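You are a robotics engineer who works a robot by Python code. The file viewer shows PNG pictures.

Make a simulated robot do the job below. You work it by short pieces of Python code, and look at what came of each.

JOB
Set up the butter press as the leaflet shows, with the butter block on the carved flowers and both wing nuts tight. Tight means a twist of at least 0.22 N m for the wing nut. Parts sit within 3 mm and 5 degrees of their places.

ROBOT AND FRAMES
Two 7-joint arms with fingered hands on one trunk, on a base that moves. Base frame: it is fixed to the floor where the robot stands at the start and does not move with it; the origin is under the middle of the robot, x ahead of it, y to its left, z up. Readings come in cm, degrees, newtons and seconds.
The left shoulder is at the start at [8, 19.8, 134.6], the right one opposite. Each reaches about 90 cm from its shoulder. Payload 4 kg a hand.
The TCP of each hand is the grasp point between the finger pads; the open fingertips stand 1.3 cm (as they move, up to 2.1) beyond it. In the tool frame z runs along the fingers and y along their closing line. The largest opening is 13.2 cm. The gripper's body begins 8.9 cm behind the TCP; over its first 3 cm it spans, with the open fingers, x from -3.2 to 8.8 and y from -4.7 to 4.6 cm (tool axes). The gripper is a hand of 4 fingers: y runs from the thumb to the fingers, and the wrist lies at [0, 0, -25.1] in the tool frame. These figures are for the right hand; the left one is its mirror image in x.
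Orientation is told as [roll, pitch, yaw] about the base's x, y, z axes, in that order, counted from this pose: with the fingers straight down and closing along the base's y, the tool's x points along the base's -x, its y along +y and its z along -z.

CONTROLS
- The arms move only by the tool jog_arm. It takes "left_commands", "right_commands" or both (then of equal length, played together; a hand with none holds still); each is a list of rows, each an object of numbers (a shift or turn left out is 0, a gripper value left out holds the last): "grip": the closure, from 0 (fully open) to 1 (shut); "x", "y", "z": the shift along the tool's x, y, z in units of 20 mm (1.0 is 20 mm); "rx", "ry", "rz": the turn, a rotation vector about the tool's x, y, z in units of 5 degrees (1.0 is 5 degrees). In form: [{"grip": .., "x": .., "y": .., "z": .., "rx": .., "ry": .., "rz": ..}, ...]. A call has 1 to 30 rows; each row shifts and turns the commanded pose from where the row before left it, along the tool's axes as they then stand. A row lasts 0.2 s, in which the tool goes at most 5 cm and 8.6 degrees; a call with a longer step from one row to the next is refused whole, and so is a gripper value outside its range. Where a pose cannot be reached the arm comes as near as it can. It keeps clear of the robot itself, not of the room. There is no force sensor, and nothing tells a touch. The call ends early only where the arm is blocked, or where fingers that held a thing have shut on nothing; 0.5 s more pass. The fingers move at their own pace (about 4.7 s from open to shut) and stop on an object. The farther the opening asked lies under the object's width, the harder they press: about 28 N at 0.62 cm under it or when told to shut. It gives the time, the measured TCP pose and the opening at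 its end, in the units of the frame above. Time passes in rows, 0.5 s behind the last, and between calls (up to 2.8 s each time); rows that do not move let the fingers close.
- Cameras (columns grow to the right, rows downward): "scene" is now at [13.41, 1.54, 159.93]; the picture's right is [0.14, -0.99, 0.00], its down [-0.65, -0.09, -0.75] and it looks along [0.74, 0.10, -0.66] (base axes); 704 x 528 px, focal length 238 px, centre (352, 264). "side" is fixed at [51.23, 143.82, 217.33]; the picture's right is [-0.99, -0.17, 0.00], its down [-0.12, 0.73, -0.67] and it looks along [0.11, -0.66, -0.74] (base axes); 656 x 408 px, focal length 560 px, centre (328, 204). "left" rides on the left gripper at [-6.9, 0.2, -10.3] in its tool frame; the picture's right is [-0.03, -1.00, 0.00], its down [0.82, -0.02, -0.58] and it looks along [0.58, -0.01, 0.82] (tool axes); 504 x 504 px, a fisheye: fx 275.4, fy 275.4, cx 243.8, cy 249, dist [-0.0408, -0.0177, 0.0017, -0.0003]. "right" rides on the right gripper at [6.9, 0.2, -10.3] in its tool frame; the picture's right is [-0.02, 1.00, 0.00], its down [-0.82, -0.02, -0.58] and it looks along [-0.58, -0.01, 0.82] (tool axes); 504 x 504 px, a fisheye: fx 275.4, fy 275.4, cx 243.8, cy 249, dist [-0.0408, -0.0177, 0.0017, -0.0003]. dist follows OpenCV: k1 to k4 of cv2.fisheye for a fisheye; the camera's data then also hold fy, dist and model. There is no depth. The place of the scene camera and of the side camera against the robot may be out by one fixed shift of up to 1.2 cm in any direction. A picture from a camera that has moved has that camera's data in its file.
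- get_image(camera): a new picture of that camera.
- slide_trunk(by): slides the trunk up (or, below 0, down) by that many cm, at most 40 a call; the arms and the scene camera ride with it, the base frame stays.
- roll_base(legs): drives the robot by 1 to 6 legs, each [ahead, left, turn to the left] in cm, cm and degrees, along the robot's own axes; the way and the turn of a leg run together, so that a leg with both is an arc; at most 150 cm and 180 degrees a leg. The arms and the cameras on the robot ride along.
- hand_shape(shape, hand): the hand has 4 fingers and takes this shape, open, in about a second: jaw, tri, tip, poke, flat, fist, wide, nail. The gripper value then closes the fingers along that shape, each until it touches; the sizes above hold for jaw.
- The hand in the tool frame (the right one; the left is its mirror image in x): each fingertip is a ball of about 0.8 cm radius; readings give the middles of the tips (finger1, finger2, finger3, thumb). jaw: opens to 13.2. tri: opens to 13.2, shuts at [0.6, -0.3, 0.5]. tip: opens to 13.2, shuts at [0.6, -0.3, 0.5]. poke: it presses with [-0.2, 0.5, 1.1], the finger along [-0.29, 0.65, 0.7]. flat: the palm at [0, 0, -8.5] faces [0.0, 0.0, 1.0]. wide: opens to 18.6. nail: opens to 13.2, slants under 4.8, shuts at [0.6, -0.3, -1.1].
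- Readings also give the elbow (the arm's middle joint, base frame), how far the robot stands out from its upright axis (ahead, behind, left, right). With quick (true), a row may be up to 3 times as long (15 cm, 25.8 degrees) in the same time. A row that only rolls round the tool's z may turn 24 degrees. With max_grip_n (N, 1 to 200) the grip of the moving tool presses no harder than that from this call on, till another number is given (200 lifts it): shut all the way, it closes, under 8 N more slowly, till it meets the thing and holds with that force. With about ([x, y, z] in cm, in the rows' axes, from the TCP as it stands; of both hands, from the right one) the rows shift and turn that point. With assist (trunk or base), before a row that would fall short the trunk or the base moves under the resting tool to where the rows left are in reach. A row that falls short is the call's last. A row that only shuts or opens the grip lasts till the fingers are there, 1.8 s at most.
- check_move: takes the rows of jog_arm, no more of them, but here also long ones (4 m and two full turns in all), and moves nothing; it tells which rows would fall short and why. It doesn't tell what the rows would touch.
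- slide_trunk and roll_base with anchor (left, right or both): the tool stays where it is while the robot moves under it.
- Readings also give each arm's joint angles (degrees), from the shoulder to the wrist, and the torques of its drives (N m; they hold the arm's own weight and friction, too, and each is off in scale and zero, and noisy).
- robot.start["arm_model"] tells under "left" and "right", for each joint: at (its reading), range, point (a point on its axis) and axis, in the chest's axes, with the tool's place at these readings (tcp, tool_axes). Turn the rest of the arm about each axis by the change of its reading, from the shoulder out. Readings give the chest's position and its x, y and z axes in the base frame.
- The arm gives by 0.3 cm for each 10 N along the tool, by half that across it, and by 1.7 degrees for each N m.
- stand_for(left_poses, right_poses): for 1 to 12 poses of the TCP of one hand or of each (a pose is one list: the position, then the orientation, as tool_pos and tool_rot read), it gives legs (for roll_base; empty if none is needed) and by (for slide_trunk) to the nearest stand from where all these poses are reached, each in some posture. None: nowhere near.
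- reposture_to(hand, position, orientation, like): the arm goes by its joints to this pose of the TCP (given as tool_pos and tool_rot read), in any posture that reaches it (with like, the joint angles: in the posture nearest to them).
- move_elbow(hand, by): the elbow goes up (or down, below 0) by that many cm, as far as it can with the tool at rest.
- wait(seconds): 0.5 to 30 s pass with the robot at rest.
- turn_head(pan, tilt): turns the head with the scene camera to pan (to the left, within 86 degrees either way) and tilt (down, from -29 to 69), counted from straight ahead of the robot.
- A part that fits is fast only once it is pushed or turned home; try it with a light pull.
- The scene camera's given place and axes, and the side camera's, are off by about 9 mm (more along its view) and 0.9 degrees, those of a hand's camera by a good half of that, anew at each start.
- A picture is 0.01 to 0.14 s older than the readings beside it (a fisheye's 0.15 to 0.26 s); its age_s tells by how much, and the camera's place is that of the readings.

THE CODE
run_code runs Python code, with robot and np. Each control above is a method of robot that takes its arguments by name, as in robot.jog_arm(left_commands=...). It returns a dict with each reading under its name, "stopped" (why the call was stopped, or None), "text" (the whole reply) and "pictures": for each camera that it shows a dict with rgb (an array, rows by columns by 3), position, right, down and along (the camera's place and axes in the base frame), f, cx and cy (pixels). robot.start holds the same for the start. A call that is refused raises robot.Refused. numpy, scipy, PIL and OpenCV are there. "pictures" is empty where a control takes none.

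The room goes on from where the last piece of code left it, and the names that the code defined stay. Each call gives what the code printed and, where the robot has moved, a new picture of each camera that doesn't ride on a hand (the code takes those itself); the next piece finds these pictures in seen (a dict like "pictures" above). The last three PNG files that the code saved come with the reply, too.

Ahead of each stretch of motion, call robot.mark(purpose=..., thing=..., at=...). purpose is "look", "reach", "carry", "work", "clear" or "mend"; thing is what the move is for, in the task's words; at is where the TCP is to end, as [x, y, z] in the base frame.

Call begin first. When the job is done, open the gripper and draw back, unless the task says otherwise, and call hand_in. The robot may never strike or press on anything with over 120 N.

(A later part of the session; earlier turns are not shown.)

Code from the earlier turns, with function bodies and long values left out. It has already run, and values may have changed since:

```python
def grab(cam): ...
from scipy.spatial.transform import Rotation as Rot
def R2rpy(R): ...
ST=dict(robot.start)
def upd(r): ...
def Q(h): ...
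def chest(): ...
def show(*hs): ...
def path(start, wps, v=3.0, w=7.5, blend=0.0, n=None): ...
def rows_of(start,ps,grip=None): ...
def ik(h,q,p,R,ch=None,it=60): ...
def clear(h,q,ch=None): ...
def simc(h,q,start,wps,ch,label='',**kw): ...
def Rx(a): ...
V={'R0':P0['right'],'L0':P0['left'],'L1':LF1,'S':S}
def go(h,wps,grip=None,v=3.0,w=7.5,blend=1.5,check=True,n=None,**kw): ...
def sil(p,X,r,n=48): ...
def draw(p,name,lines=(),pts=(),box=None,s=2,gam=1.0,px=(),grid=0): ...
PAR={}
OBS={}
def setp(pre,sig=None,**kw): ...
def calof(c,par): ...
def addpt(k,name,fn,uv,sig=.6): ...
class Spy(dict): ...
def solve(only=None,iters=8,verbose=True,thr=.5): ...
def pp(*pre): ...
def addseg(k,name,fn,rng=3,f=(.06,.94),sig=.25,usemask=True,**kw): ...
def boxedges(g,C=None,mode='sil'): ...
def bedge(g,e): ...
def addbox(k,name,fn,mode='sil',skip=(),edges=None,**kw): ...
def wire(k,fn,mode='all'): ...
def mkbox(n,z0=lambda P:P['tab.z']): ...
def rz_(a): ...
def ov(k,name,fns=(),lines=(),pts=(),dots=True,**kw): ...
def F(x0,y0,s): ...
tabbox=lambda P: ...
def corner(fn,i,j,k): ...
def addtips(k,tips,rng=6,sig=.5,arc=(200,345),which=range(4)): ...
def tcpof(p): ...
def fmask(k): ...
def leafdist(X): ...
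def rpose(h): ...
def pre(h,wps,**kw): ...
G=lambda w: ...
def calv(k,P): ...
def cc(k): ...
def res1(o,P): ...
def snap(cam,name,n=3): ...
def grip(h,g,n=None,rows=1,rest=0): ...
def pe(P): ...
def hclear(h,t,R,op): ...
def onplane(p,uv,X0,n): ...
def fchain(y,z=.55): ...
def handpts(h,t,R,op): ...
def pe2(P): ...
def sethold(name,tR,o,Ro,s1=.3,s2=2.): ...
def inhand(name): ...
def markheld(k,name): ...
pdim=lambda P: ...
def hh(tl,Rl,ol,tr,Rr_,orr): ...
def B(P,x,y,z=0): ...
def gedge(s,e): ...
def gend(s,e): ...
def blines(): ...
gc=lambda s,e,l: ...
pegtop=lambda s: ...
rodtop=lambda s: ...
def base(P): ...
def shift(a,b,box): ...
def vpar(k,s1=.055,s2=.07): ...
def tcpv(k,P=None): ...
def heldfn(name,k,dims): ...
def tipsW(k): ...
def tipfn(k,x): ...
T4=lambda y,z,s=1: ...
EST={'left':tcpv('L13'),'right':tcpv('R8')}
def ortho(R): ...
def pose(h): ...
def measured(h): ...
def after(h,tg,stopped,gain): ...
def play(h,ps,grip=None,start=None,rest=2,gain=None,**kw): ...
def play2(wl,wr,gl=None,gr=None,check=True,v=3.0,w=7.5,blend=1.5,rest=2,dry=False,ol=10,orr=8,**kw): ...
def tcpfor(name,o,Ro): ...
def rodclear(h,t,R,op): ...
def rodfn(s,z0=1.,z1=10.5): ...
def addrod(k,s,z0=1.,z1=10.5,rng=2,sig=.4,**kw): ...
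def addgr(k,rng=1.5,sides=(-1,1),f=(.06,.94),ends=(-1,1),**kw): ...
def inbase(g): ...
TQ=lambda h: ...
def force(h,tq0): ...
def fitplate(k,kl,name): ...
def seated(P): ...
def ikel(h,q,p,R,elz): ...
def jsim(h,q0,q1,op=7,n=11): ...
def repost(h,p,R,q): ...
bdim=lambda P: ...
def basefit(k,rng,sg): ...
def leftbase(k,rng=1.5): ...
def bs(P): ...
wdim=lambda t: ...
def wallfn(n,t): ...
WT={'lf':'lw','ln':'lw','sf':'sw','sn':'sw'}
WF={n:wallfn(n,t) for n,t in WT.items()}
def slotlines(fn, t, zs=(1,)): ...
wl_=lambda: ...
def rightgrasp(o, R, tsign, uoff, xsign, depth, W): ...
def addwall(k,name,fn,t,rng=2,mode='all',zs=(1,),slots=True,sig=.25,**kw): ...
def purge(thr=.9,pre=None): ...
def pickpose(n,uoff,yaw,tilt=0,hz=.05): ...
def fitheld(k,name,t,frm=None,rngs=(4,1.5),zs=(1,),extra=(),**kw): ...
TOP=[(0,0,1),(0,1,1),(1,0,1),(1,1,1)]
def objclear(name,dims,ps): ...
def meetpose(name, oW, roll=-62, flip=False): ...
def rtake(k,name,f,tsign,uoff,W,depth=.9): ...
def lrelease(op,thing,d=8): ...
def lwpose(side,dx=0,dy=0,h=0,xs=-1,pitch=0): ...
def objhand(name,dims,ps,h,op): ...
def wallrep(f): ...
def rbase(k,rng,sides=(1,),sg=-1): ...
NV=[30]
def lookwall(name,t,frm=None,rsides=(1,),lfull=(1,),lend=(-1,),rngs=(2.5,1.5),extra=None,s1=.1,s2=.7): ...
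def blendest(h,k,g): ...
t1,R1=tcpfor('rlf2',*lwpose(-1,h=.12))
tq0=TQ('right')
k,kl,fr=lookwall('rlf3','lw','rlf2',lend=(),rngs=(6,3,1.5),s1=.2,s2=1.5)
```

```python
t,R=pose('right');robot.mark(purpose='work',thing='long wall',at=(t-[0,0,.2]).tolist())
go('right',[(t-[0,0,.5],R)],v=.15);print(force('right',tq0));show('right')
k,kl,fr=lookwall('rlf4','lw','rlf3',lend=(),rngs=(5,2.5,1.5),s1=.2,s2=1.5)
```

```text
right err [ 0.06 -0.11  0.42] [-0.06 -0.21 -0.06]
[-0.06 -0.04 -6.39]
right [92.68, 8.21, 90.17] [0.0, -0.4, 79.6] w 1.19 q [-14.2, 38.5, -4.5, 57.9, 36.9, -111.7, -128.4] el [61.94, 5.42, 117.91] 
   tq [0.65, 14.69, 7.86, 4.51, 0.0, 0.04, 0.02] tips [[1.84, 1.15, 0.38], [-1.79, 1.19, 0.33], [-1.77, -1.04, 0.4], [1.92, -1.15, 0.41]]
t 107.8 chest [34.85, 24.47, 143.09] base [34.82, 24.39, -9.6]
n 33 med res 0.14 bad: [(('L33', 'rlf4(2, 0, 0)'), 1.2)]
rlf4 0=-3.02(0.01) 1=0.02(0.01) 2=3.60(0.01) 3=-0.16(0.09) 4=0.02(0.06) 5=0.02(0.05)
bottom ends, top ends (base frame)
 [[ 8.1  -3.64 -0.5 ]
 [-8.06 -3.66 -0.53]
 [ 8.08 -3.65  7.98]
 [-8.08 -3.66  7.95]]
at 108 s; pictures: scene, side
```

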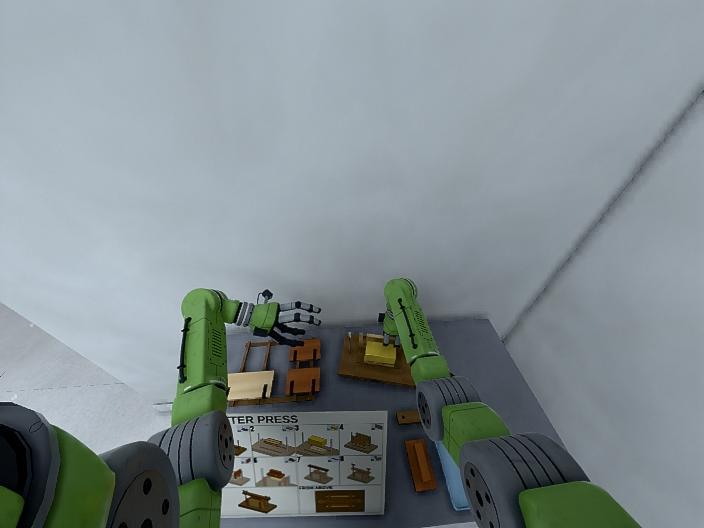

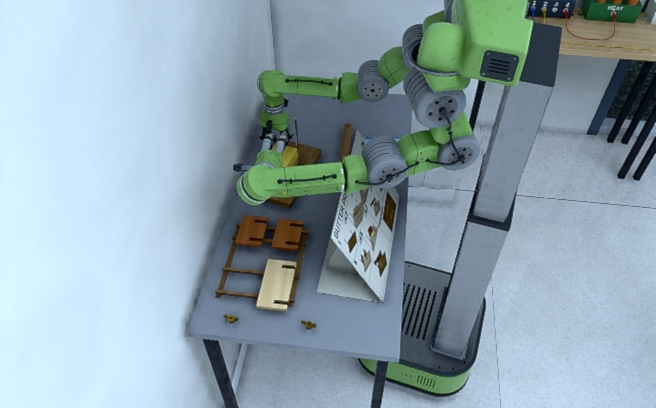

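```python
def rrelease(thing,ease=.25,up=10,op=2.2,op2=3.0):
    t,R=pose('right');robot.mark(purpose='clear',thing=thing,at=(t+[0,0,up]).tolist())
    ps=[(t+[0,0,ease],R)];rows=rows_of((t,R),ps)+[{'grip':G(op)},{'x':0.}]
    p2=path(ps[0],[(t+[0,0,3],R,.9),(t+[0,0,up],R)],blend=1);rows+=rows_of(ps[0],p2,[None]*3+[G(op2)]*(len(p2)-3))+[{'x':0.}]*2
    r=upd(robot.jog_arm(right_commands=rows));after('right',p2[-1],r['stopped'],.3)
rrelease('long wall')
snap('right','R34');snap('left','L34');NV[0]=34
def standfn(n,side):
    def f(P):
        R=rz_(P['base.a']+P[n+'.a'])@Rx(90+P[n+'.r']);d=wdim('lw')(P)/2
        return B(P,P[n+'.x'],side*P['gr.off']+P[n+'.y'],P[n+'.z'])+R[:,1]*d[1],R,-d,d
    setp(n,x=(0,.15),y=(0,.1),z=(-.5,.2),a=(0,.5),r=(0,2));return f
W1=standfn('w1',-1)
for rng in(2.5,1.5):
    rbase('R34',rng);addbox('R34','w1',W1,rng=rng,mode='all',minc=5);leftbase('L34');addgr('L34',sides=(1,));addbox('L34','w1',W1,rng=1.5,mode='all',minc=5);solve(['w1','v_R34','v_L34'],verbose=False,iters=5)
pp('w1');ov('R34','b.png',[W1,base,bs],box=(100,20,400,320),s=3,gam=.7)
tg,Rg=pickpose('ln',-3.1,-90,4.)
q1,_=ik('left',[28,-20,80,9,23,-82,7],tg+[0,0,9],Rg);q1=ikel('left',q1,tg+[0,0,9],Rg,125);jsim('left',Q('left'),q1,n=7)
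simc('left',q1,(tg+[0,0,9],Rg),[(tg,Rg)],chest())
```

```text
right err [-0.05 -0.07 -0.01] [ 0.02 -0.11 -0.07]
w1 x=0.01(0.01) y=-0.04(0.02) z=-0.52(0.02) a=0.08(0.07) r=0.04(0.13)
[ 85.   34.4 110.2] [-62.  -2.   3.] [  30.  -25.   91.   27.  112. -135.  133.] arm 9.1 hand 16.1 tab 25.3 rod 15.9
[ 85.2  36.4 106.1] [-52. -12.  -4.] [  30.  -26.   91.   25.   99. -129.  112.] arm 8.9 hand 14.5 tab 21.4 rod 16.1
[ 85.   39.  102.2] [-40. -20. -16.] [  30.  -26.   92.   23.   86. -123.   92.] arm 8.7 hand 13.5 tab 17.9 rod 15.4
[84.5 42.2 98.7] [-26. -23. -32.] [  30.  -27.   93.   21.   73. -117.   72.] arm 8.6 hand 12.9 tab 15.1 rod 16.8
[83.7 46.  95.6] [-13. -21. -50.] [  30.  -27.   94.   19.   60. -111.   52.] arm 8.4 hand 12.1 tab 12.9 rod 20.7
[82.7 50.1 93.2] [ -3. -14. -69.] [  30.  -28.   94.   17.   47. -105.   32.] arm 8.2 hand 11.5 tab 11.3 rod 23.5
[81.7 54.5 91.6] [ -0.  -4. -88.] [  30.  -29.   95.   15.   34. -100.   11.] arm 7.9 hand 11.3 tab 10.3 rod 25.4
             3 q [ 30. -19.  76.  13.  29. -86.   5.] maxerr 0.00 minclear 1.9 end 1.9 el [ 56.  46. 121.]
at 111 s; pictures: scene, side, b.png
```

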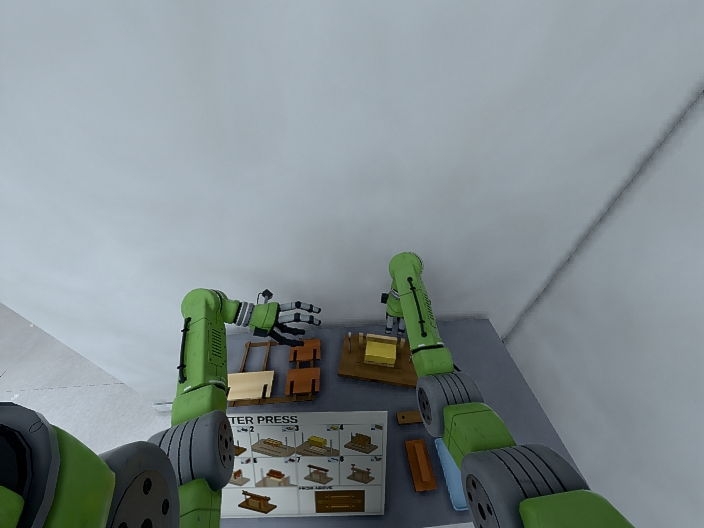

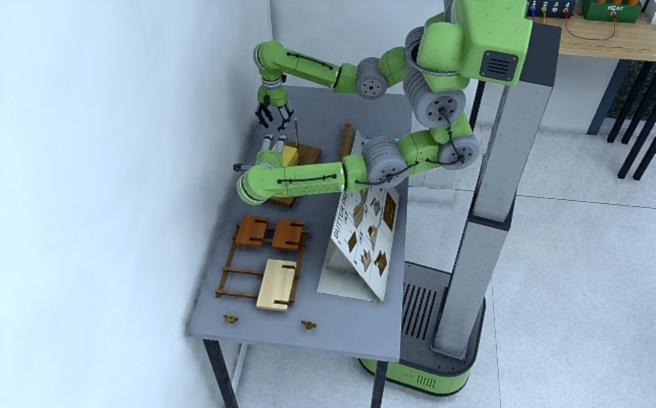

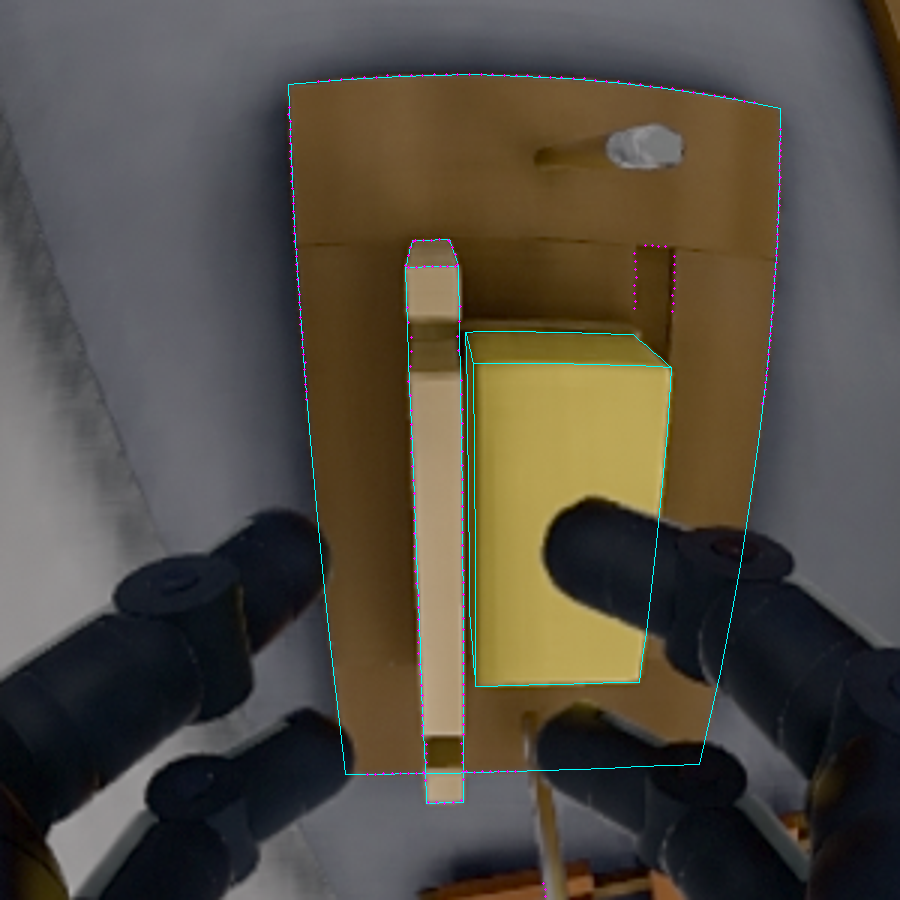

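```python
q1,_=ik('left',q1,tg+[0,0,6],Rg);q1=ikel('left',q1,tg+[0,0,6],Rg,124.8);print(q1.round(0))
robot.mark(purpose='reach',thing='long wall',at=tg.tolist())
r=repost('left',tg+[0,0,6],Rg,q1)
if not r['stopped']:
    go('left',[(tg+[0,0,3],Rg)],v=1.,rest=2,gain=.5);show('left');print(clear('left',Q('left')));pre('left',[(tg,Rg)])
    snap('left','L35')
    for rng in(4,1.5):
        addwall('L35','ln',WF['ln'],'lw',rng=rng,edges=TOP);solve(['ln','v_L35'],iters=5)
    pp('ln','v_L35');ov('L35','a.png',[WF['ln'],WF['sn']],box=(0,0,504,400),s=2.2)
    draw(grab('side'),'b.png',box=(220,110,460,300),s=5)
```

```text
[ 30. -25.  93.   8.  31. -92.   8.]
left err [-0.07 -0.06  0.02] [-0.02  0.13  0.01]
left err [0.02 0.06 0.05] [-0.01  0.16  0.1 ]
left [81.73, 54.55, 85.67] [-0.2, -3.9, -87.5] w 9.76 q [30.2, -23.1, 76.9, 24.9, 32.7, -95.8, 9.9] el [54.25, 45.66, 120.37] 
   tq [-0.39, 7.76, 12.75, 6.22, 0.09, 0.08, -0.12] tips [[-1.78, 5.62, 0.61], [1.85, 5.67, 0.46], [1.83, -5.63, 0.56], [-1.72, -5.75, 0.51]]
t 115.0 chest [34.87, 24.44, 142.81] base [34.82, 24.39, -9.6]
2.7645774605857403
left         2 q [ 30. -19.  70.  23.  31. -91.   7.] maxerr 0.00 minclear 0.9 end 0.9 el [ 55.  46. 119.]
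n 48 med res 0.16 bad: [(('L8', 'lnc00'), 0.7), (('L8', 'lnc10'), 0.5), (('L8', 'ln(2, 1, 1)'), 0.6)]
n 48 med res 0.14 bad: [(('L8', 'lnc00'), 0.7), (('L8', 'lnc10'), 0.5), (('L8', 'ln(2, 1, 1)'), 0.6)]
ln x=81.53(0.01) y=57.53(0.01) a=92.43(0.06)
v_L35 0=-0.01(0.02) 1=-0.00(0.02) 2=-0.08(0.01) 3=-0.09(0.06) 4=-0.03(0.06) 5=0.03(0.06)
at 115 s; pictures: scene, side, a.png, b.png
```

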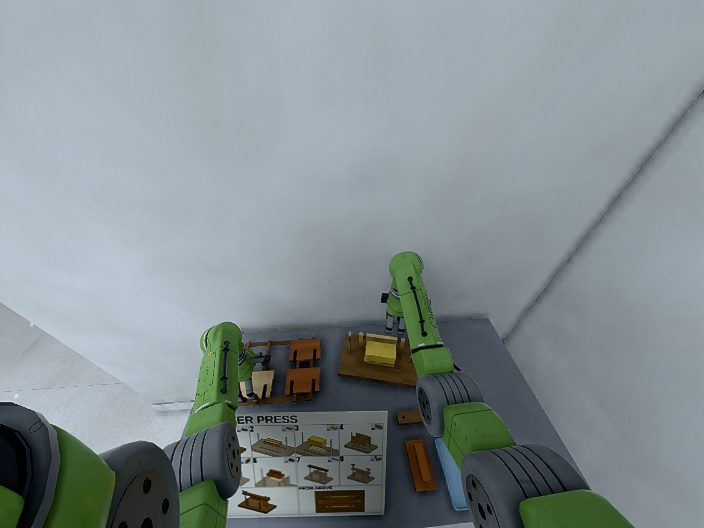

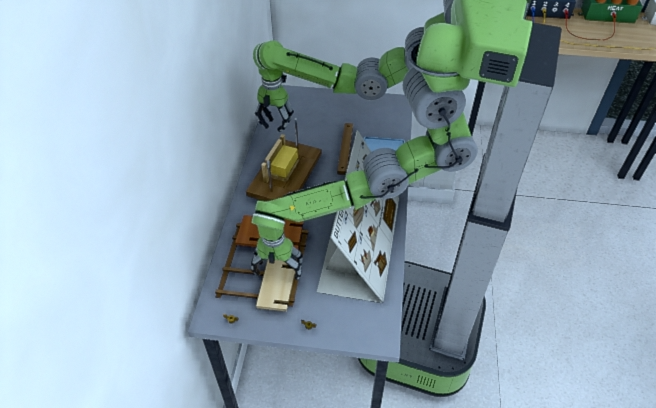

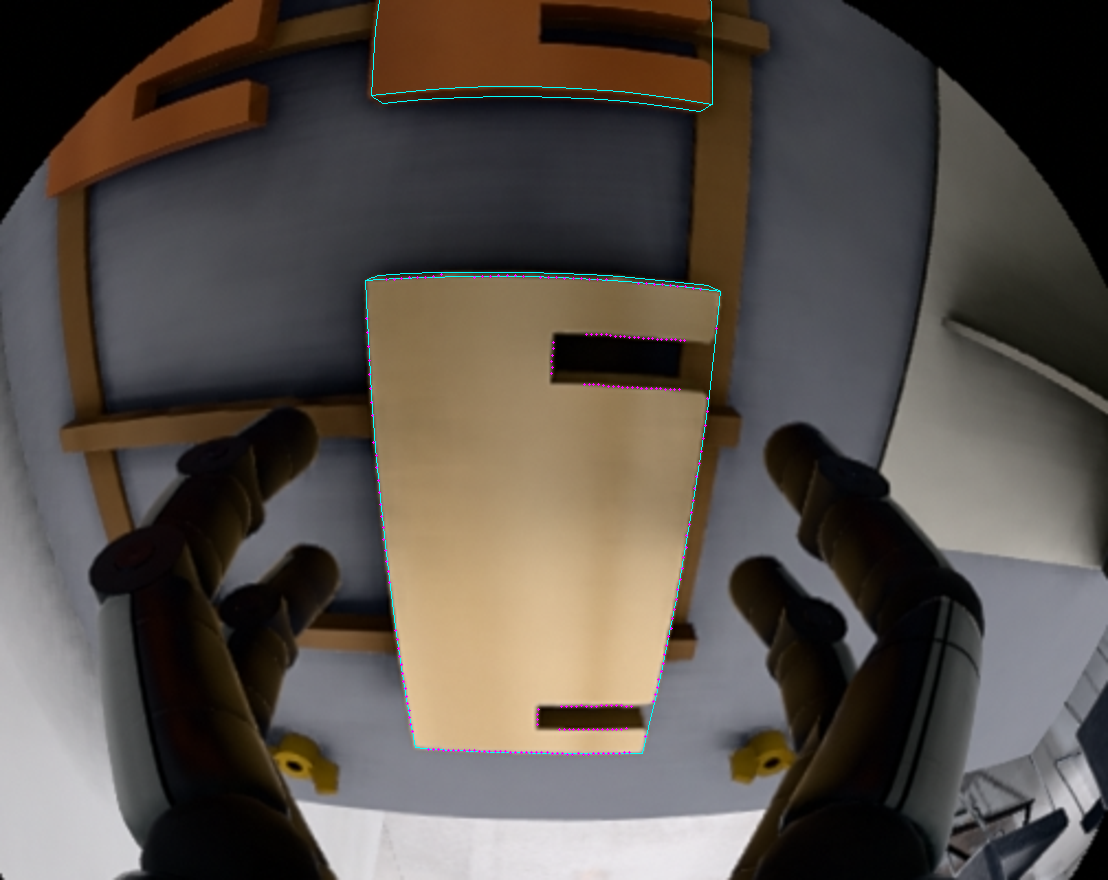

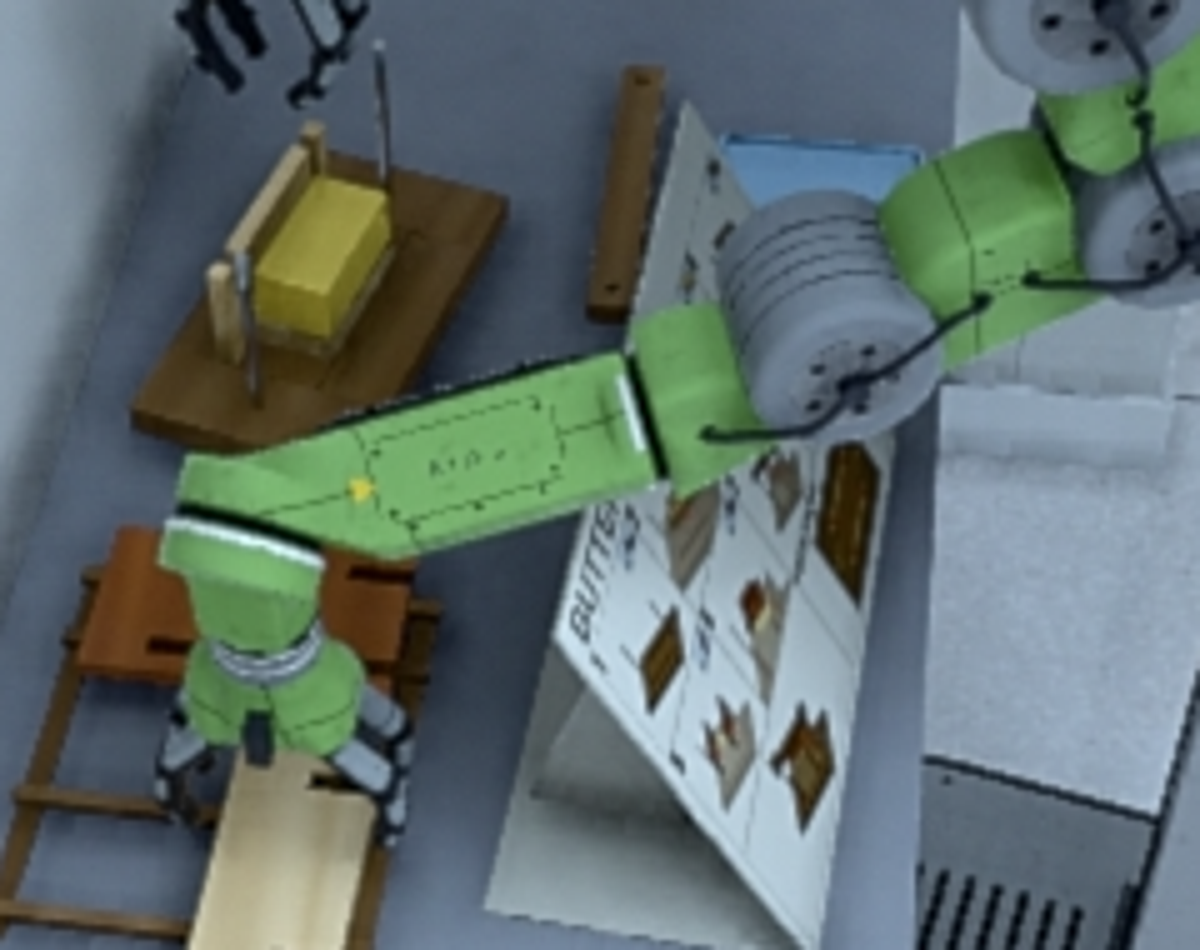

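```python
EST['left']=tcpv('L35');tg,Rg=pickpose('ln',-3.05,-90,4.);o,R,_,_=WF['ln'](PAR)
upd(robot.move_elbow(hand='left',by=3));print(Q('left'),ST['left_elbow'],clear('left',Q('left')));after('left',pose('left'),None,.3)
go('left',[(tg+[0,0,1.6],Rg,1.),(tg,Rg,.8)],blend=.5,rest=0);print(clear('left',Q('left')))
grip('left',G(8.05),11,rest=0)
sethold('hln',pose('left'),o,R,.2,1.5)
robot.mark(purpose='carry',thing='long wall',at=[85.7,27.7,106.4])
go('left',[(tg+[0,0,.8],Rg,.4),(tg+[0,0,2.5],Rg,.9)],blend=0);show('left')
snap('left','L36');f=fitheld('L36','hln','lw',edges=TOP);ov('L36','a.png',[f],lines=[sil(cc('L36'),X,.8) for X in tipsW('L36')],box=(60,40,464,400),s=2.5)
a,Ra=inhand('hln');print((V['L36']['tips']-a)@Ra)
```

```text
[ 30.2 -22.6  84.7  11.2  30.  -88.7   6.6] [54.68, 46.0, 122.99] 4.285768071112959
left err [ 0.02  0.01 -0.1 ] [-0.   -0.03  0.05]
left err [0.08 0.05 0.04] [-0.07 -0.28 -0.03]
1.6559308554090162
left [81.66, 54.57, 82.68] [0.1, -4.0, -87.6] w 8.17 q [30.4, -19.7, 76.0, 15.9, 29.6, -87.1, 5.4] el [55.28, 46.42, 120.49] 
   tq [0.19, 8.99, 11.77, 5.3, -0.23, -0.02, 0.0] tips [[-1.75, 4.67, 0.46], [1.8, 4.81, 0.51], [1.87, -4.95, 0.53], [-1.73, -5.12, 0.52]]
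t 119.3 chest [34.83, 24.47, 142.73] base [34.82, 24.38, -9.6]
STOPPED: stopped in row 5 (left hand): the held thing left the tool; the commanded pose is now the measured one
left err [ 0.14  0.08 -0.09] [-0.02 -0.28  0.03]
left [81.76, 54.62, 84.92] [0.2, -4.1, -87.6] w 7.93 q [30.4, -23.1, 81.5, 16.8, 30.9, -90.8, 7.3] el [54.65, 46.05, 121.74] 
   tq [-0.2, 8.71, 12.25, 5.54, 0.16, -0.08, -0.07] tips [[-1.75, 4.67, 0.46], [1.79, 4.61, 0.57], [1.76, -4.71, 0.56], [-1.84, -4.77, 0.47]]
t 120.6 chest [34.85, 24.52, 142.73] base [34.82, 24.39, -9.6]
n 4 med res 0.15 bad: []
hln 0=3.02(0.05) 1=0.00(0.10) 2=0.36(0.03) 3=-0.08(0.56) 4=2.45(0.17) 5=0.87(0.88)
[[-4.68 -4.74  0.43]
 [-1.18 -4.62 -0.08]
 [-1.35  4.69 -0.04]
 [-4.91  4.7   0.45]]
at 121 s; pictures: scene, side, a.png
```

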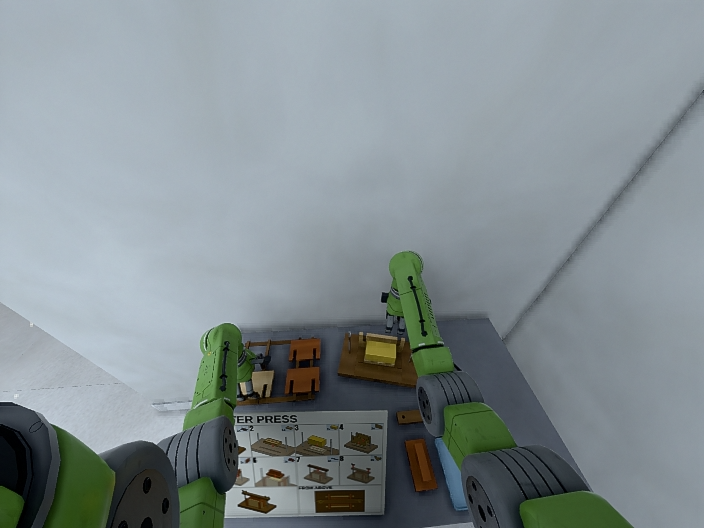

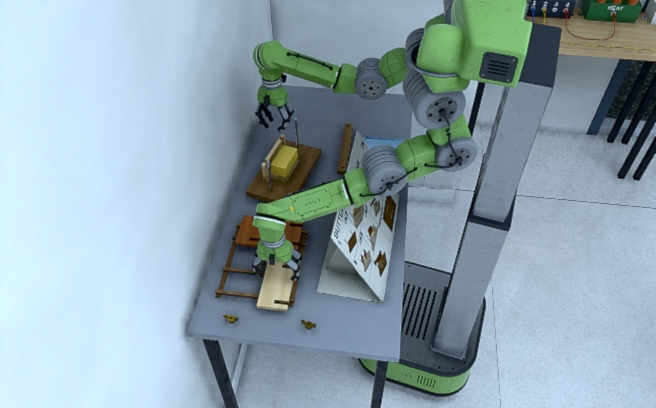

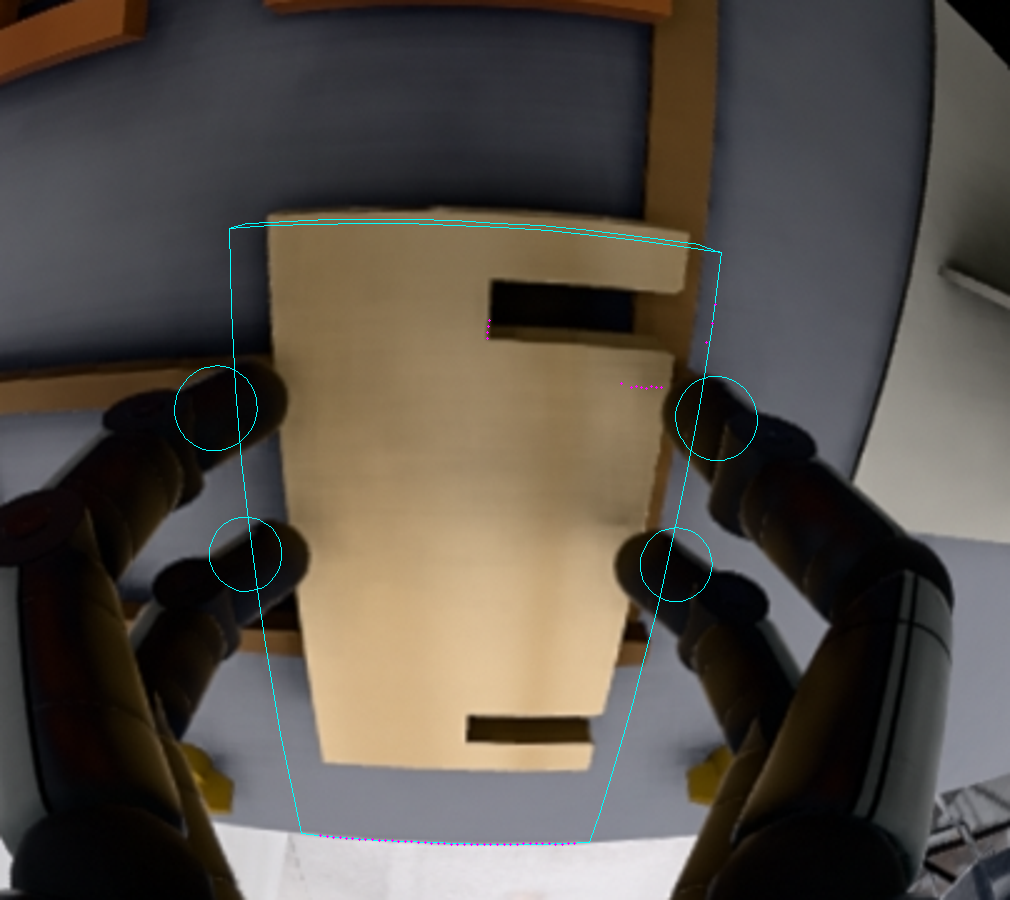

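```python
def drop(pre):
    for k in list(OBS):
        if k[1].startswith(pre): del OBS[k]
drop('hln')
a,Ra=inhand('hlf2');print('first wall tips in wall frame\n',(V['L24']['tips']-a)@Ra)
setp('ln2',x=(PAR['ln.x'],1),y=(PAR['ln.y'],1),a=(PAR['ln.a'],4));WT['ln2']='lw';WF['ln2']=wallfn('ln2','lw');g=F(60,40,2.5)
for (i,j),uv in {(0,0):(269,218),(0,1):(688,234),(1,0):(323,761),(1,1):(589,770)}.items(): addpt('L36','ln2c%d%d'%(i,j),corner(WF['ln2'],i,j,1),g(*uv),1)
solve(['ln2']);addwall('L36','ln2',WF['ln2'],'lw',rng=2,edges=TOP);solve(['ln2','v_L36']);pp('ln','ln2','v_L36')
o,R,_,_=WF['ln2'](PAR);o0,R0_,_,_=WF['lf'](PAR)
for u_ in(-4.48,-3.54): print([R.T@(o0+R0_@[u_,v_,0]-o) for v_ in(6.2,16.1)])
```

```text
first wall tips in wall frame
 [[-5.05 -4.95  0.49]
 [-1.44 -4.84  0.18]
 [-1.45  4.91  0.03]
 [-5.05  4.94  0.38]]
n 4 med res 0.19 bad: []
n 14 med res 0.15 bad: []
ln x=81.53(0.01) y=57.53(0.01) a=92.43(0.06)
ln2 x=81.53(0.06) y=57.54(0.06) a=92.27(0.09)
v_L36 0=0.01(0.05) 1=-0.02(0.05) 2=0.06(0.03) 3=0.03(0.06) 4=0.01(0.07) 5=0.03(0.07)
[array([-4.47, -4.98,  0.  ]), array([-4.49,  4.92,  0.  ])]
[array([-3.53, -4.98,  0.  ]), array([-3.55,  4.92,  0.  ])]
at 121 s; pictures: none, as the robot has not moved
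```

```python
EST['left']=tcpv('L36');tg,Rg=pickpose('ln2',-.8,-90,0.,hz=-.2);o,R,_,_=WF['ln2'](PAR);p,Rc=pose('left')
pre('left',[(tg+[0,0,2.6],Rg),(tg,Rg)])
robot.mark(purpose='mend',thing='long wall',at=tg.tolist())
go('left',[(tg+[0,0,2.5],Rg,.5),(tg,Rg,.7)],grip=G(9.6),blend=.5,rest=2);print(clear('left',Q('left')));show('left')
snap('left','L37');addwall('L37','ln2',WF['ln2'],'lw',rng=3,edges=TOP);solve(['v_L37']);addwall('L37','ln2',WF['ln2'],'lw',rng=1.5,edges=TOP);solve(['v_L37'])
print((tipsW('L37')-o)@R)
```

```text
left         2 q [ 31. -19.  74.  16.  25. -86.   6.] maxerr 0.00 minclear 1.4 end 1.4 el [ 56.  47. 120.]
left err [-0.16  0.06  0.1 ] [-0.17  0.31  0.14]
1.4859694057221402
left [81.46, 56.8, 82.4] [-0.4, -0.1, -87.6] w 9.56 q [31.1, -19.0, 74.9, 16.4, 25.2, -86.1, 5.7] el [55.44, 46.4, 120.69] 
   tq [-0.09, 8.48, 12.5, 5.76, 0.02, 0.07, -0.14] tips [[-1.82, 5.54, 0.55], [1.84, 5.61, 0.58], [1.84, -5.6, 0.57], [-1.87, -5.48, 0.53]]
t 122.7 chest [34.87, 24.53, 142.73] base [34.82, 24.39, -9.6]
n 10 med res 0.13 bad: []
n 10 med res 0.14 bad: []
[[-2.67 -5.46 -0.11]
 [ 0.99 -5.52 -0.15]
 [ 0.96  5.69 -0.11]
 [-2.75  5.56 -0.06]]
at 123 s; pictures: scene, side
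```

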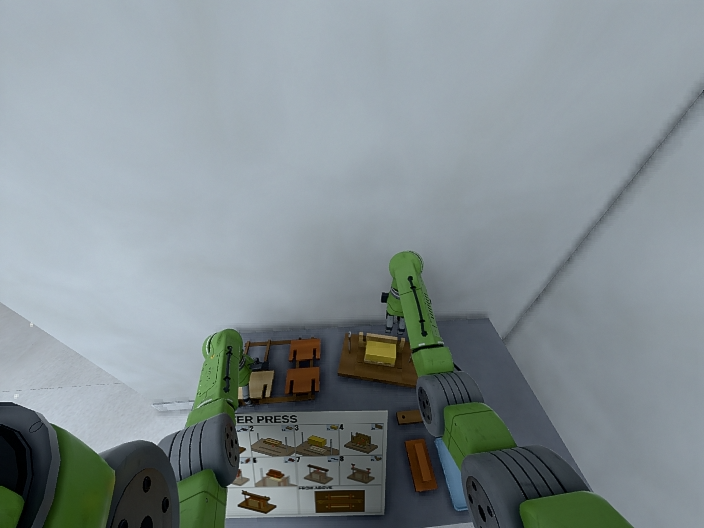

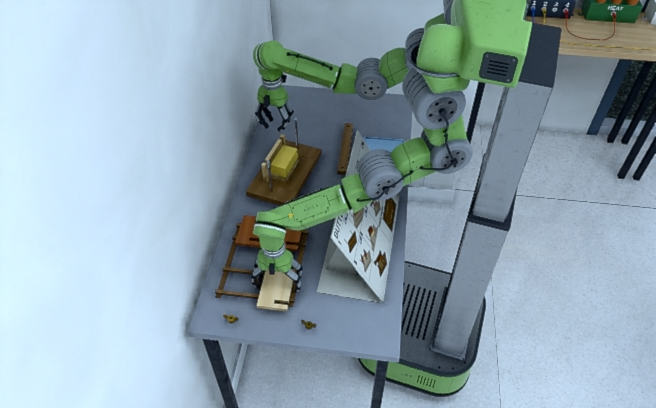

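```python
p,Rc=pose('left');rows=rows_of((p,Rc),[(p+[.05,0,-.08],Rc)])
upd(robot.jog_arm(left_commands=rows+[{'grip':G(8.1)}],max_grip_n=10));show('left');EST['left']=(tcpv('L37')[0]+[.05,0,-.08],tcpv('L37')[1])
sethold('hln',pose('left'),o,R,.2,1.5)
robot.mark(purpose='carry',thing='long wall',at=[84.8,27.5,106.3])
p,Rc=pose('left');r=go('left',[(p+[0,0,.8],Rc,.4),(p+[0,0,2.],Rc,.6)],blend=0);show('left')
snap('left','L38');f=fitheld('L38','hln','lw',edges=TOP);ov('L38','a.png',[f],lines=[sil(cc('L38'),X,.8) for X in tipsW('L38')],box=(60,40,464,400),s=2.5)
a,Ra=inhand('hln');print((V['L38']['tips']-a)@Ra)
```

```text
left [81.59, 56.76, 82.31] [-0.3, -0.2, -87.5] w 8.03 q [31.0, -18.7, 74.5, 16.2, 25.1, -85.9, 5.7] el [55.36, 46.31, 120.55] 
   tq [-0.21, 9.13, 12.24, 5.39, 0.02, -0.13, -0.07] tips [[-1.87, 4.67, 0.47], [1.73, 4.81, 0.5], [1.8, -4.95, 0.46], [-1.76, -4.89, 0.49]]
t 124.4 chest [34.87, 24.53, 142.73] base [34.82, 24.39, -9.6]
left err [-0.01  0.01 -0.2 ] [-0.11  0.14  0.01]
left [81.48, 56.66, 84.18] [-0.3, -0.2, -87.5] w 8.23 q [30.9, -21.3, 78.9, 17.0, 26.3, -89.0, 7.0] el [55.22, 46.38, 120.91] 
   tq [-0.3, 9.04, 12.97, 6.08, 0.01, -0.02, -0.1] tips [[-1.83, 4.82, 0.58], [1.82, 4.89, 0.64], [1.8, -4.95, 0.46], [-1.77, -4.97, 0.52]]
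t 126.1 chest [34.88, 24.54, 142.73] base [34.82, 24.39, -9.6]
n 10 med res 0.12 bad: []
hln 0=0.85(0.01) 1=-0.04(0.00) 2=0.44(0.01) 3=0.62(0.18) 4=-2.38(0.08) 5=1.06(0.04)
[[-2.57 -4.91 -0.2 ]
 [ 1.08 -4.91 -0.12]
 [ 0.84  4.93 -0.03]
 [-2.72  4.88 -0.23]]
at 126 s; pictures: scene, side, a.png
```

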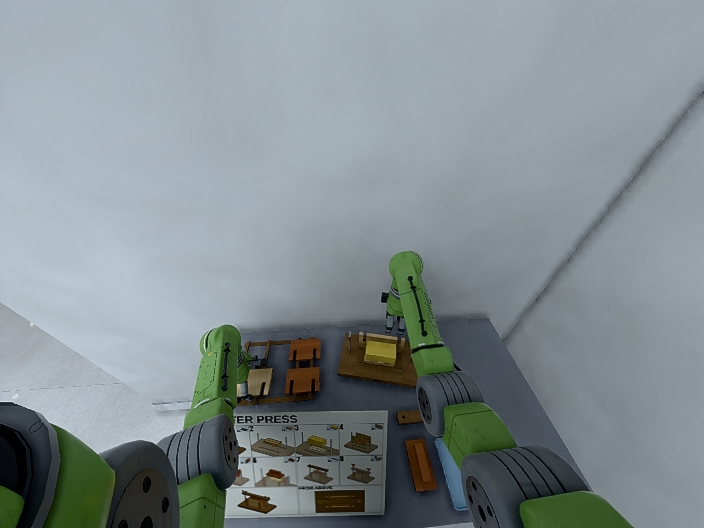

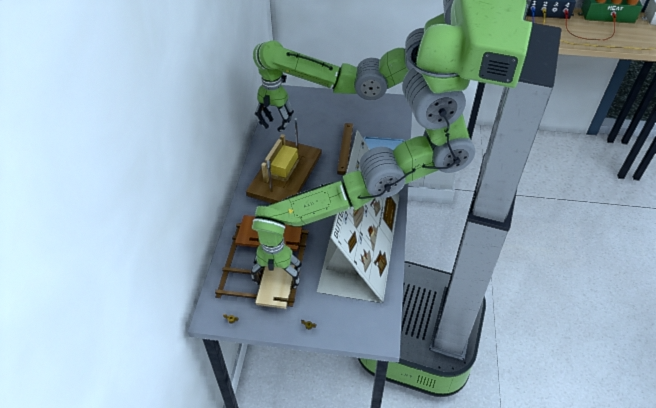

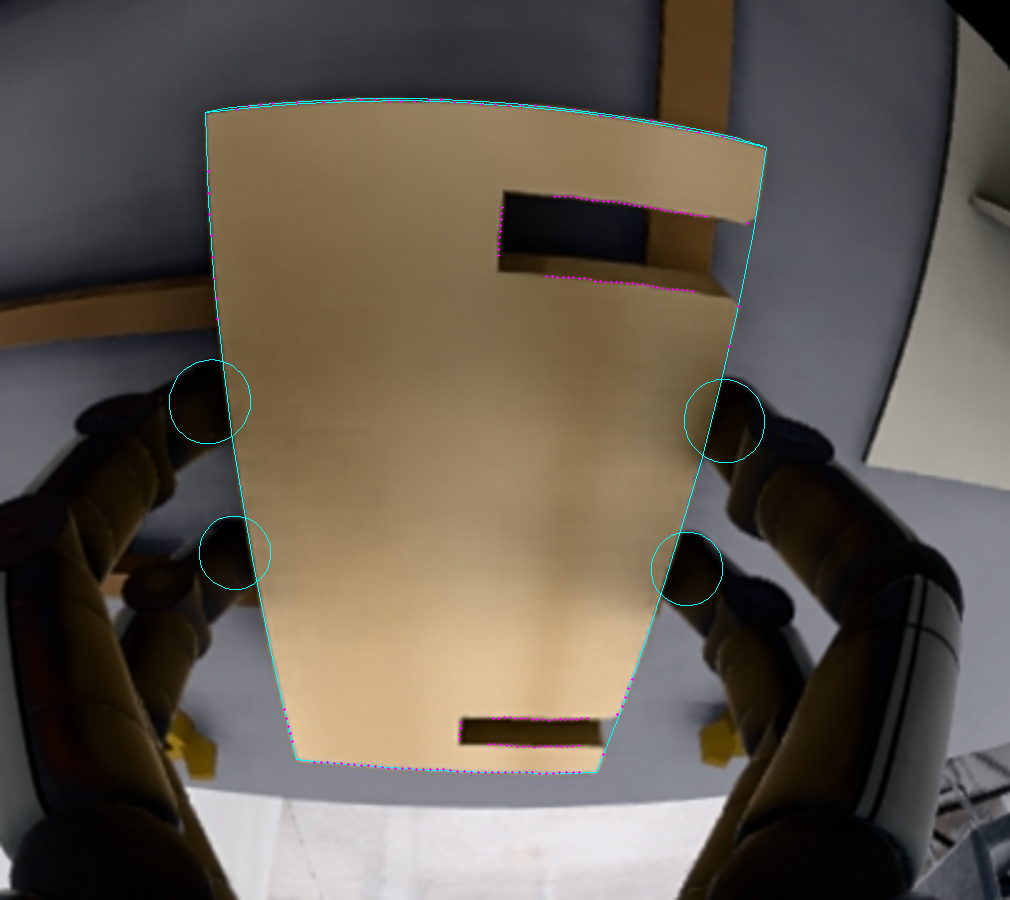

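```python
p,Rc=pose('left');r=go('left',[(p+[0,0,2.],Rc)],v=.7);snap('left','L39')
f=fitheld('L39','hln2','lw','hln',edges=TOP);d=np.abs(calof('hln2',PAR)-np.r_[inhand('hln')[0],0,0,0]);assert d[:3].max()<.08 and d[3:].max()<.7 and not r['stopped']
oW=np.array([84.,27,106.]);tH,RH,RW=meetpose('hln2',oW);tR,RR=rightgrasp(oW,RW,1,5.55,1,.9,8.48);print(tH,R2rpy(RH),tR,R2rpy(RR))
wl=[(p+[.5,0,7],Rc,2.),(tH,RH)];p,R=pose('right');wr=[(p+[0,0,4],R),(tR-4.5*RR[:,2],RR)]
pre('left',wl);pre('right',wr);pl,pr=play2(wl,wr,dry=True,ol=8.2,orr=3,w=6.5)
oc=objclear('hln2',wdim('lw'),pl);print(oc,min(rodclear('right',*a,3) for a in pr),min(rodclear('left',*a,8) for a in pl),hh(tH,RH,8.2,tR,RR,3),hclear('right',tR,RR,3));assert oc.min()>3
play2(wl,wr,ol=8.2,orr=3,w=6.5);show()
snap('left','L40');snap('right','R40');NV[0]=41
f=fitheld('L40','hln3','lw','hln2',edges=TOP)
ov('R40','b.png',[f],lines=[sil(cc('R40'),X,.8) for X in tipsW('L40')],s=2.2)
```

```text
left err [ 0.05 -0.02 -0.16] [-0.11  0.17  0.05]
n 10 med res 0.17 bad: []
hln2 0=0.85(0.01) 1=-0.05(0.00) 2=0.44(0.01) 3=0.16(0.18) 4=-0.09(0.07) 5=0.06(0.04)
[ 84.87  27.39 106.13] [-61.39   2.24  -1.44] [ 78.45  25.2  109.39] [28. -0. -0.]
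left         17 q [  19.  -22.   95.    9.  101. -120.  121.] maxerr 0.01 minclear 5.2 end 8.8 el [ 57.  44. 126.]
right        13 q [ -20.  -17.   83.   55.   89. -146.   -7.] maxerr 0.01 minclear 9.7 end 14.8 el [ 51.   6. 123.]
rows 19 hand-hand 1.9
[ 9.1  7.5 10.6] 6.748545845742347 8.44801778054749 1.137787130351781 (np.float64(10.314686691137672), np.float64(27.14461399176942))
rows 19 hand-hand 1.9
left err [-0.14 -0.06 -0.17] [ 0.04 -0.05 -0.04]
right err [-0.   -0.08  0.02] [-0.   -0.15 -0.1 ]
left [84.72, 27.32, 105.95] [-61.4, 2.2, -1.5] w 8.19 q [19.0, -22.7, 85.5, 25.6, 104.2, -124.5, 128.6] el [55.54, 44.58, 122.63] 
   tq [-0.23, 9.36, 13.41, 6.22, 1.25, 0.65, -0.15] tips [[-1.83, 4.82, 0.58], [1.82, 4.88, 0.43], [1.8, -4.95, 0.46], [-1.77, -4.93, 0.5]]
right [78.48, 23.08, 113.33] [28.0, -0.2, -0.1] w 2.93 q [-20.5, -14.7, 77.7, 60.8, 93.6, -151.8, -0.5] el [51.55, 6.06, 121.43] 
   tq [0.27, 10.29, 11.32, 5.74, 0.37, 0.46, -0.03] tips [[1.89, 2.32, 0.61], [-1.78, 2.18, 0.47], [-1.76, -2.32, 0.45], [1.83, -2.34, 0.41]]
t 132.2 chest [34.87, 24.39, 142.4] base [34.82, 24.39, -9.6]
n 10 med res 0.16 bad: [(('L40', 'hln3(1, 0, 1)'), 0.7)]
hln3 0=0.85(0.01) 1=-0.03(0.01) 2=0.43(0.01) 3=-0.24(0.19) 4=0.34(0.06) 5=0.01(0.05)
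at 132 s; pictures: scene, side, b.png
```

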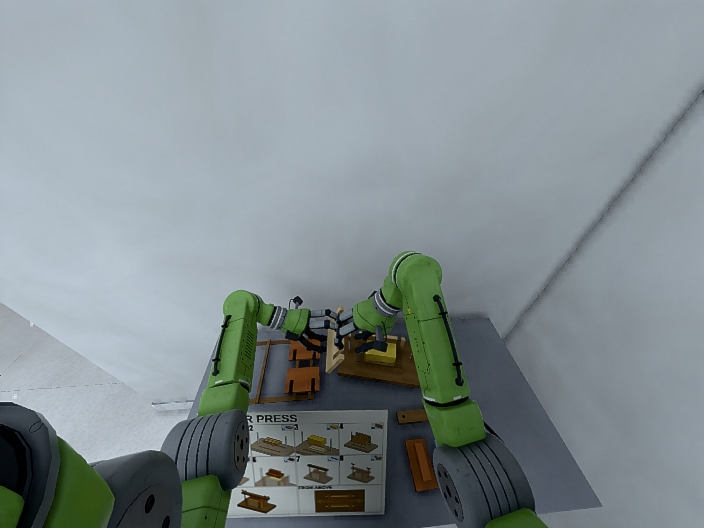

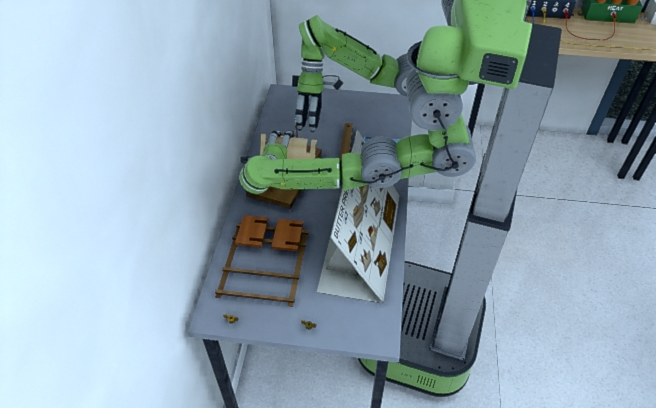

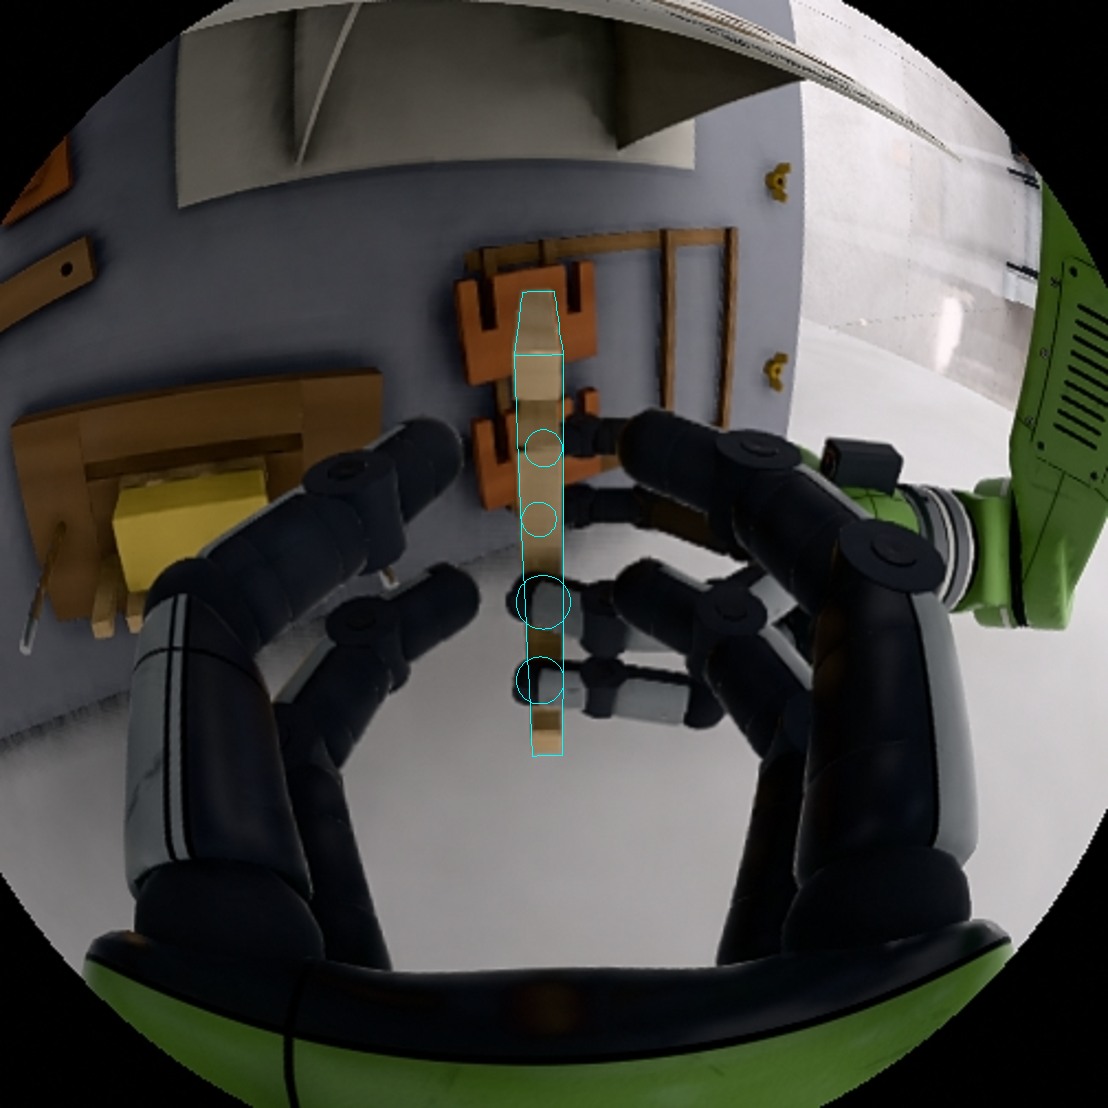

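```python
o,R,tR,RR=rtake('R40','hln3',f,1,5.55,8.48,depth=.95)
robot.mark(purpose='reach',thing='long wall',at=tR.tolist())
go('right',[(tR,RR)],v=1.2,rest=0)
grip('right',G(.7),16,rest=1);sethold('rln',(tR,RR),o,R,.2,1.5)
snap('right','R41');fr=heldfn('rln','R41',wdim('lw'))
for rng in(5,2.5,1.5): addbox('R41','rln',fr,rng=rng,mode='all',minc=5);solve(['rln'],verbose=False,iters=5)
pp('rln');a,Ra=inhand('rln');print((V['R41']['tips']-a)@Ra)
ov('R41','b.png',[fr],lines=[sil(cc('R41'),X,.8) for X in tipsW('R41')],box=(100,60,420,420),s=3,gam=.7)
```

```text
step [ 0.19 -0.04  4.82]
right err [-0.04  0.05  0.03] [-0.28 -0.02  0.19]
right [78.33, 25.31, 109.15] [28.0, 0.0, -0.1] w 1.49 q [-23.5, -13.1, 67.1, 66.4, 84.9, -142.5, -7.2] el [50.63, 6.45, 119.31] 
   tq [0.44, 10.38, 11.64, 5.94, 0.48, 0.41, 0.01] tips [[1.79, 1.01, 0.26], [-1.88, 1.08, 0.36], [-1.74, -1.09, 0.35], [1.79, -1.28, 0.34]]
t 135.0 chest [34.89, 24.4, 142.4] base [34.82, 24.39, -9.6]
rln 0=-5.65(0.01) 1=0.09(0.01) 2=3.79(0.02) 3=-0.24(0.14) 4=0.08(0.06) 5=-0.99(0.07)
[[ 7.43  3.51  1.06]
 [ 3.75  3.42  1.07]
 [ 3.93  3.44 -1.1 ]
 [ 7.47  3.44 -1.23]]
at 135 s; pictures: scene, side, b.png
```

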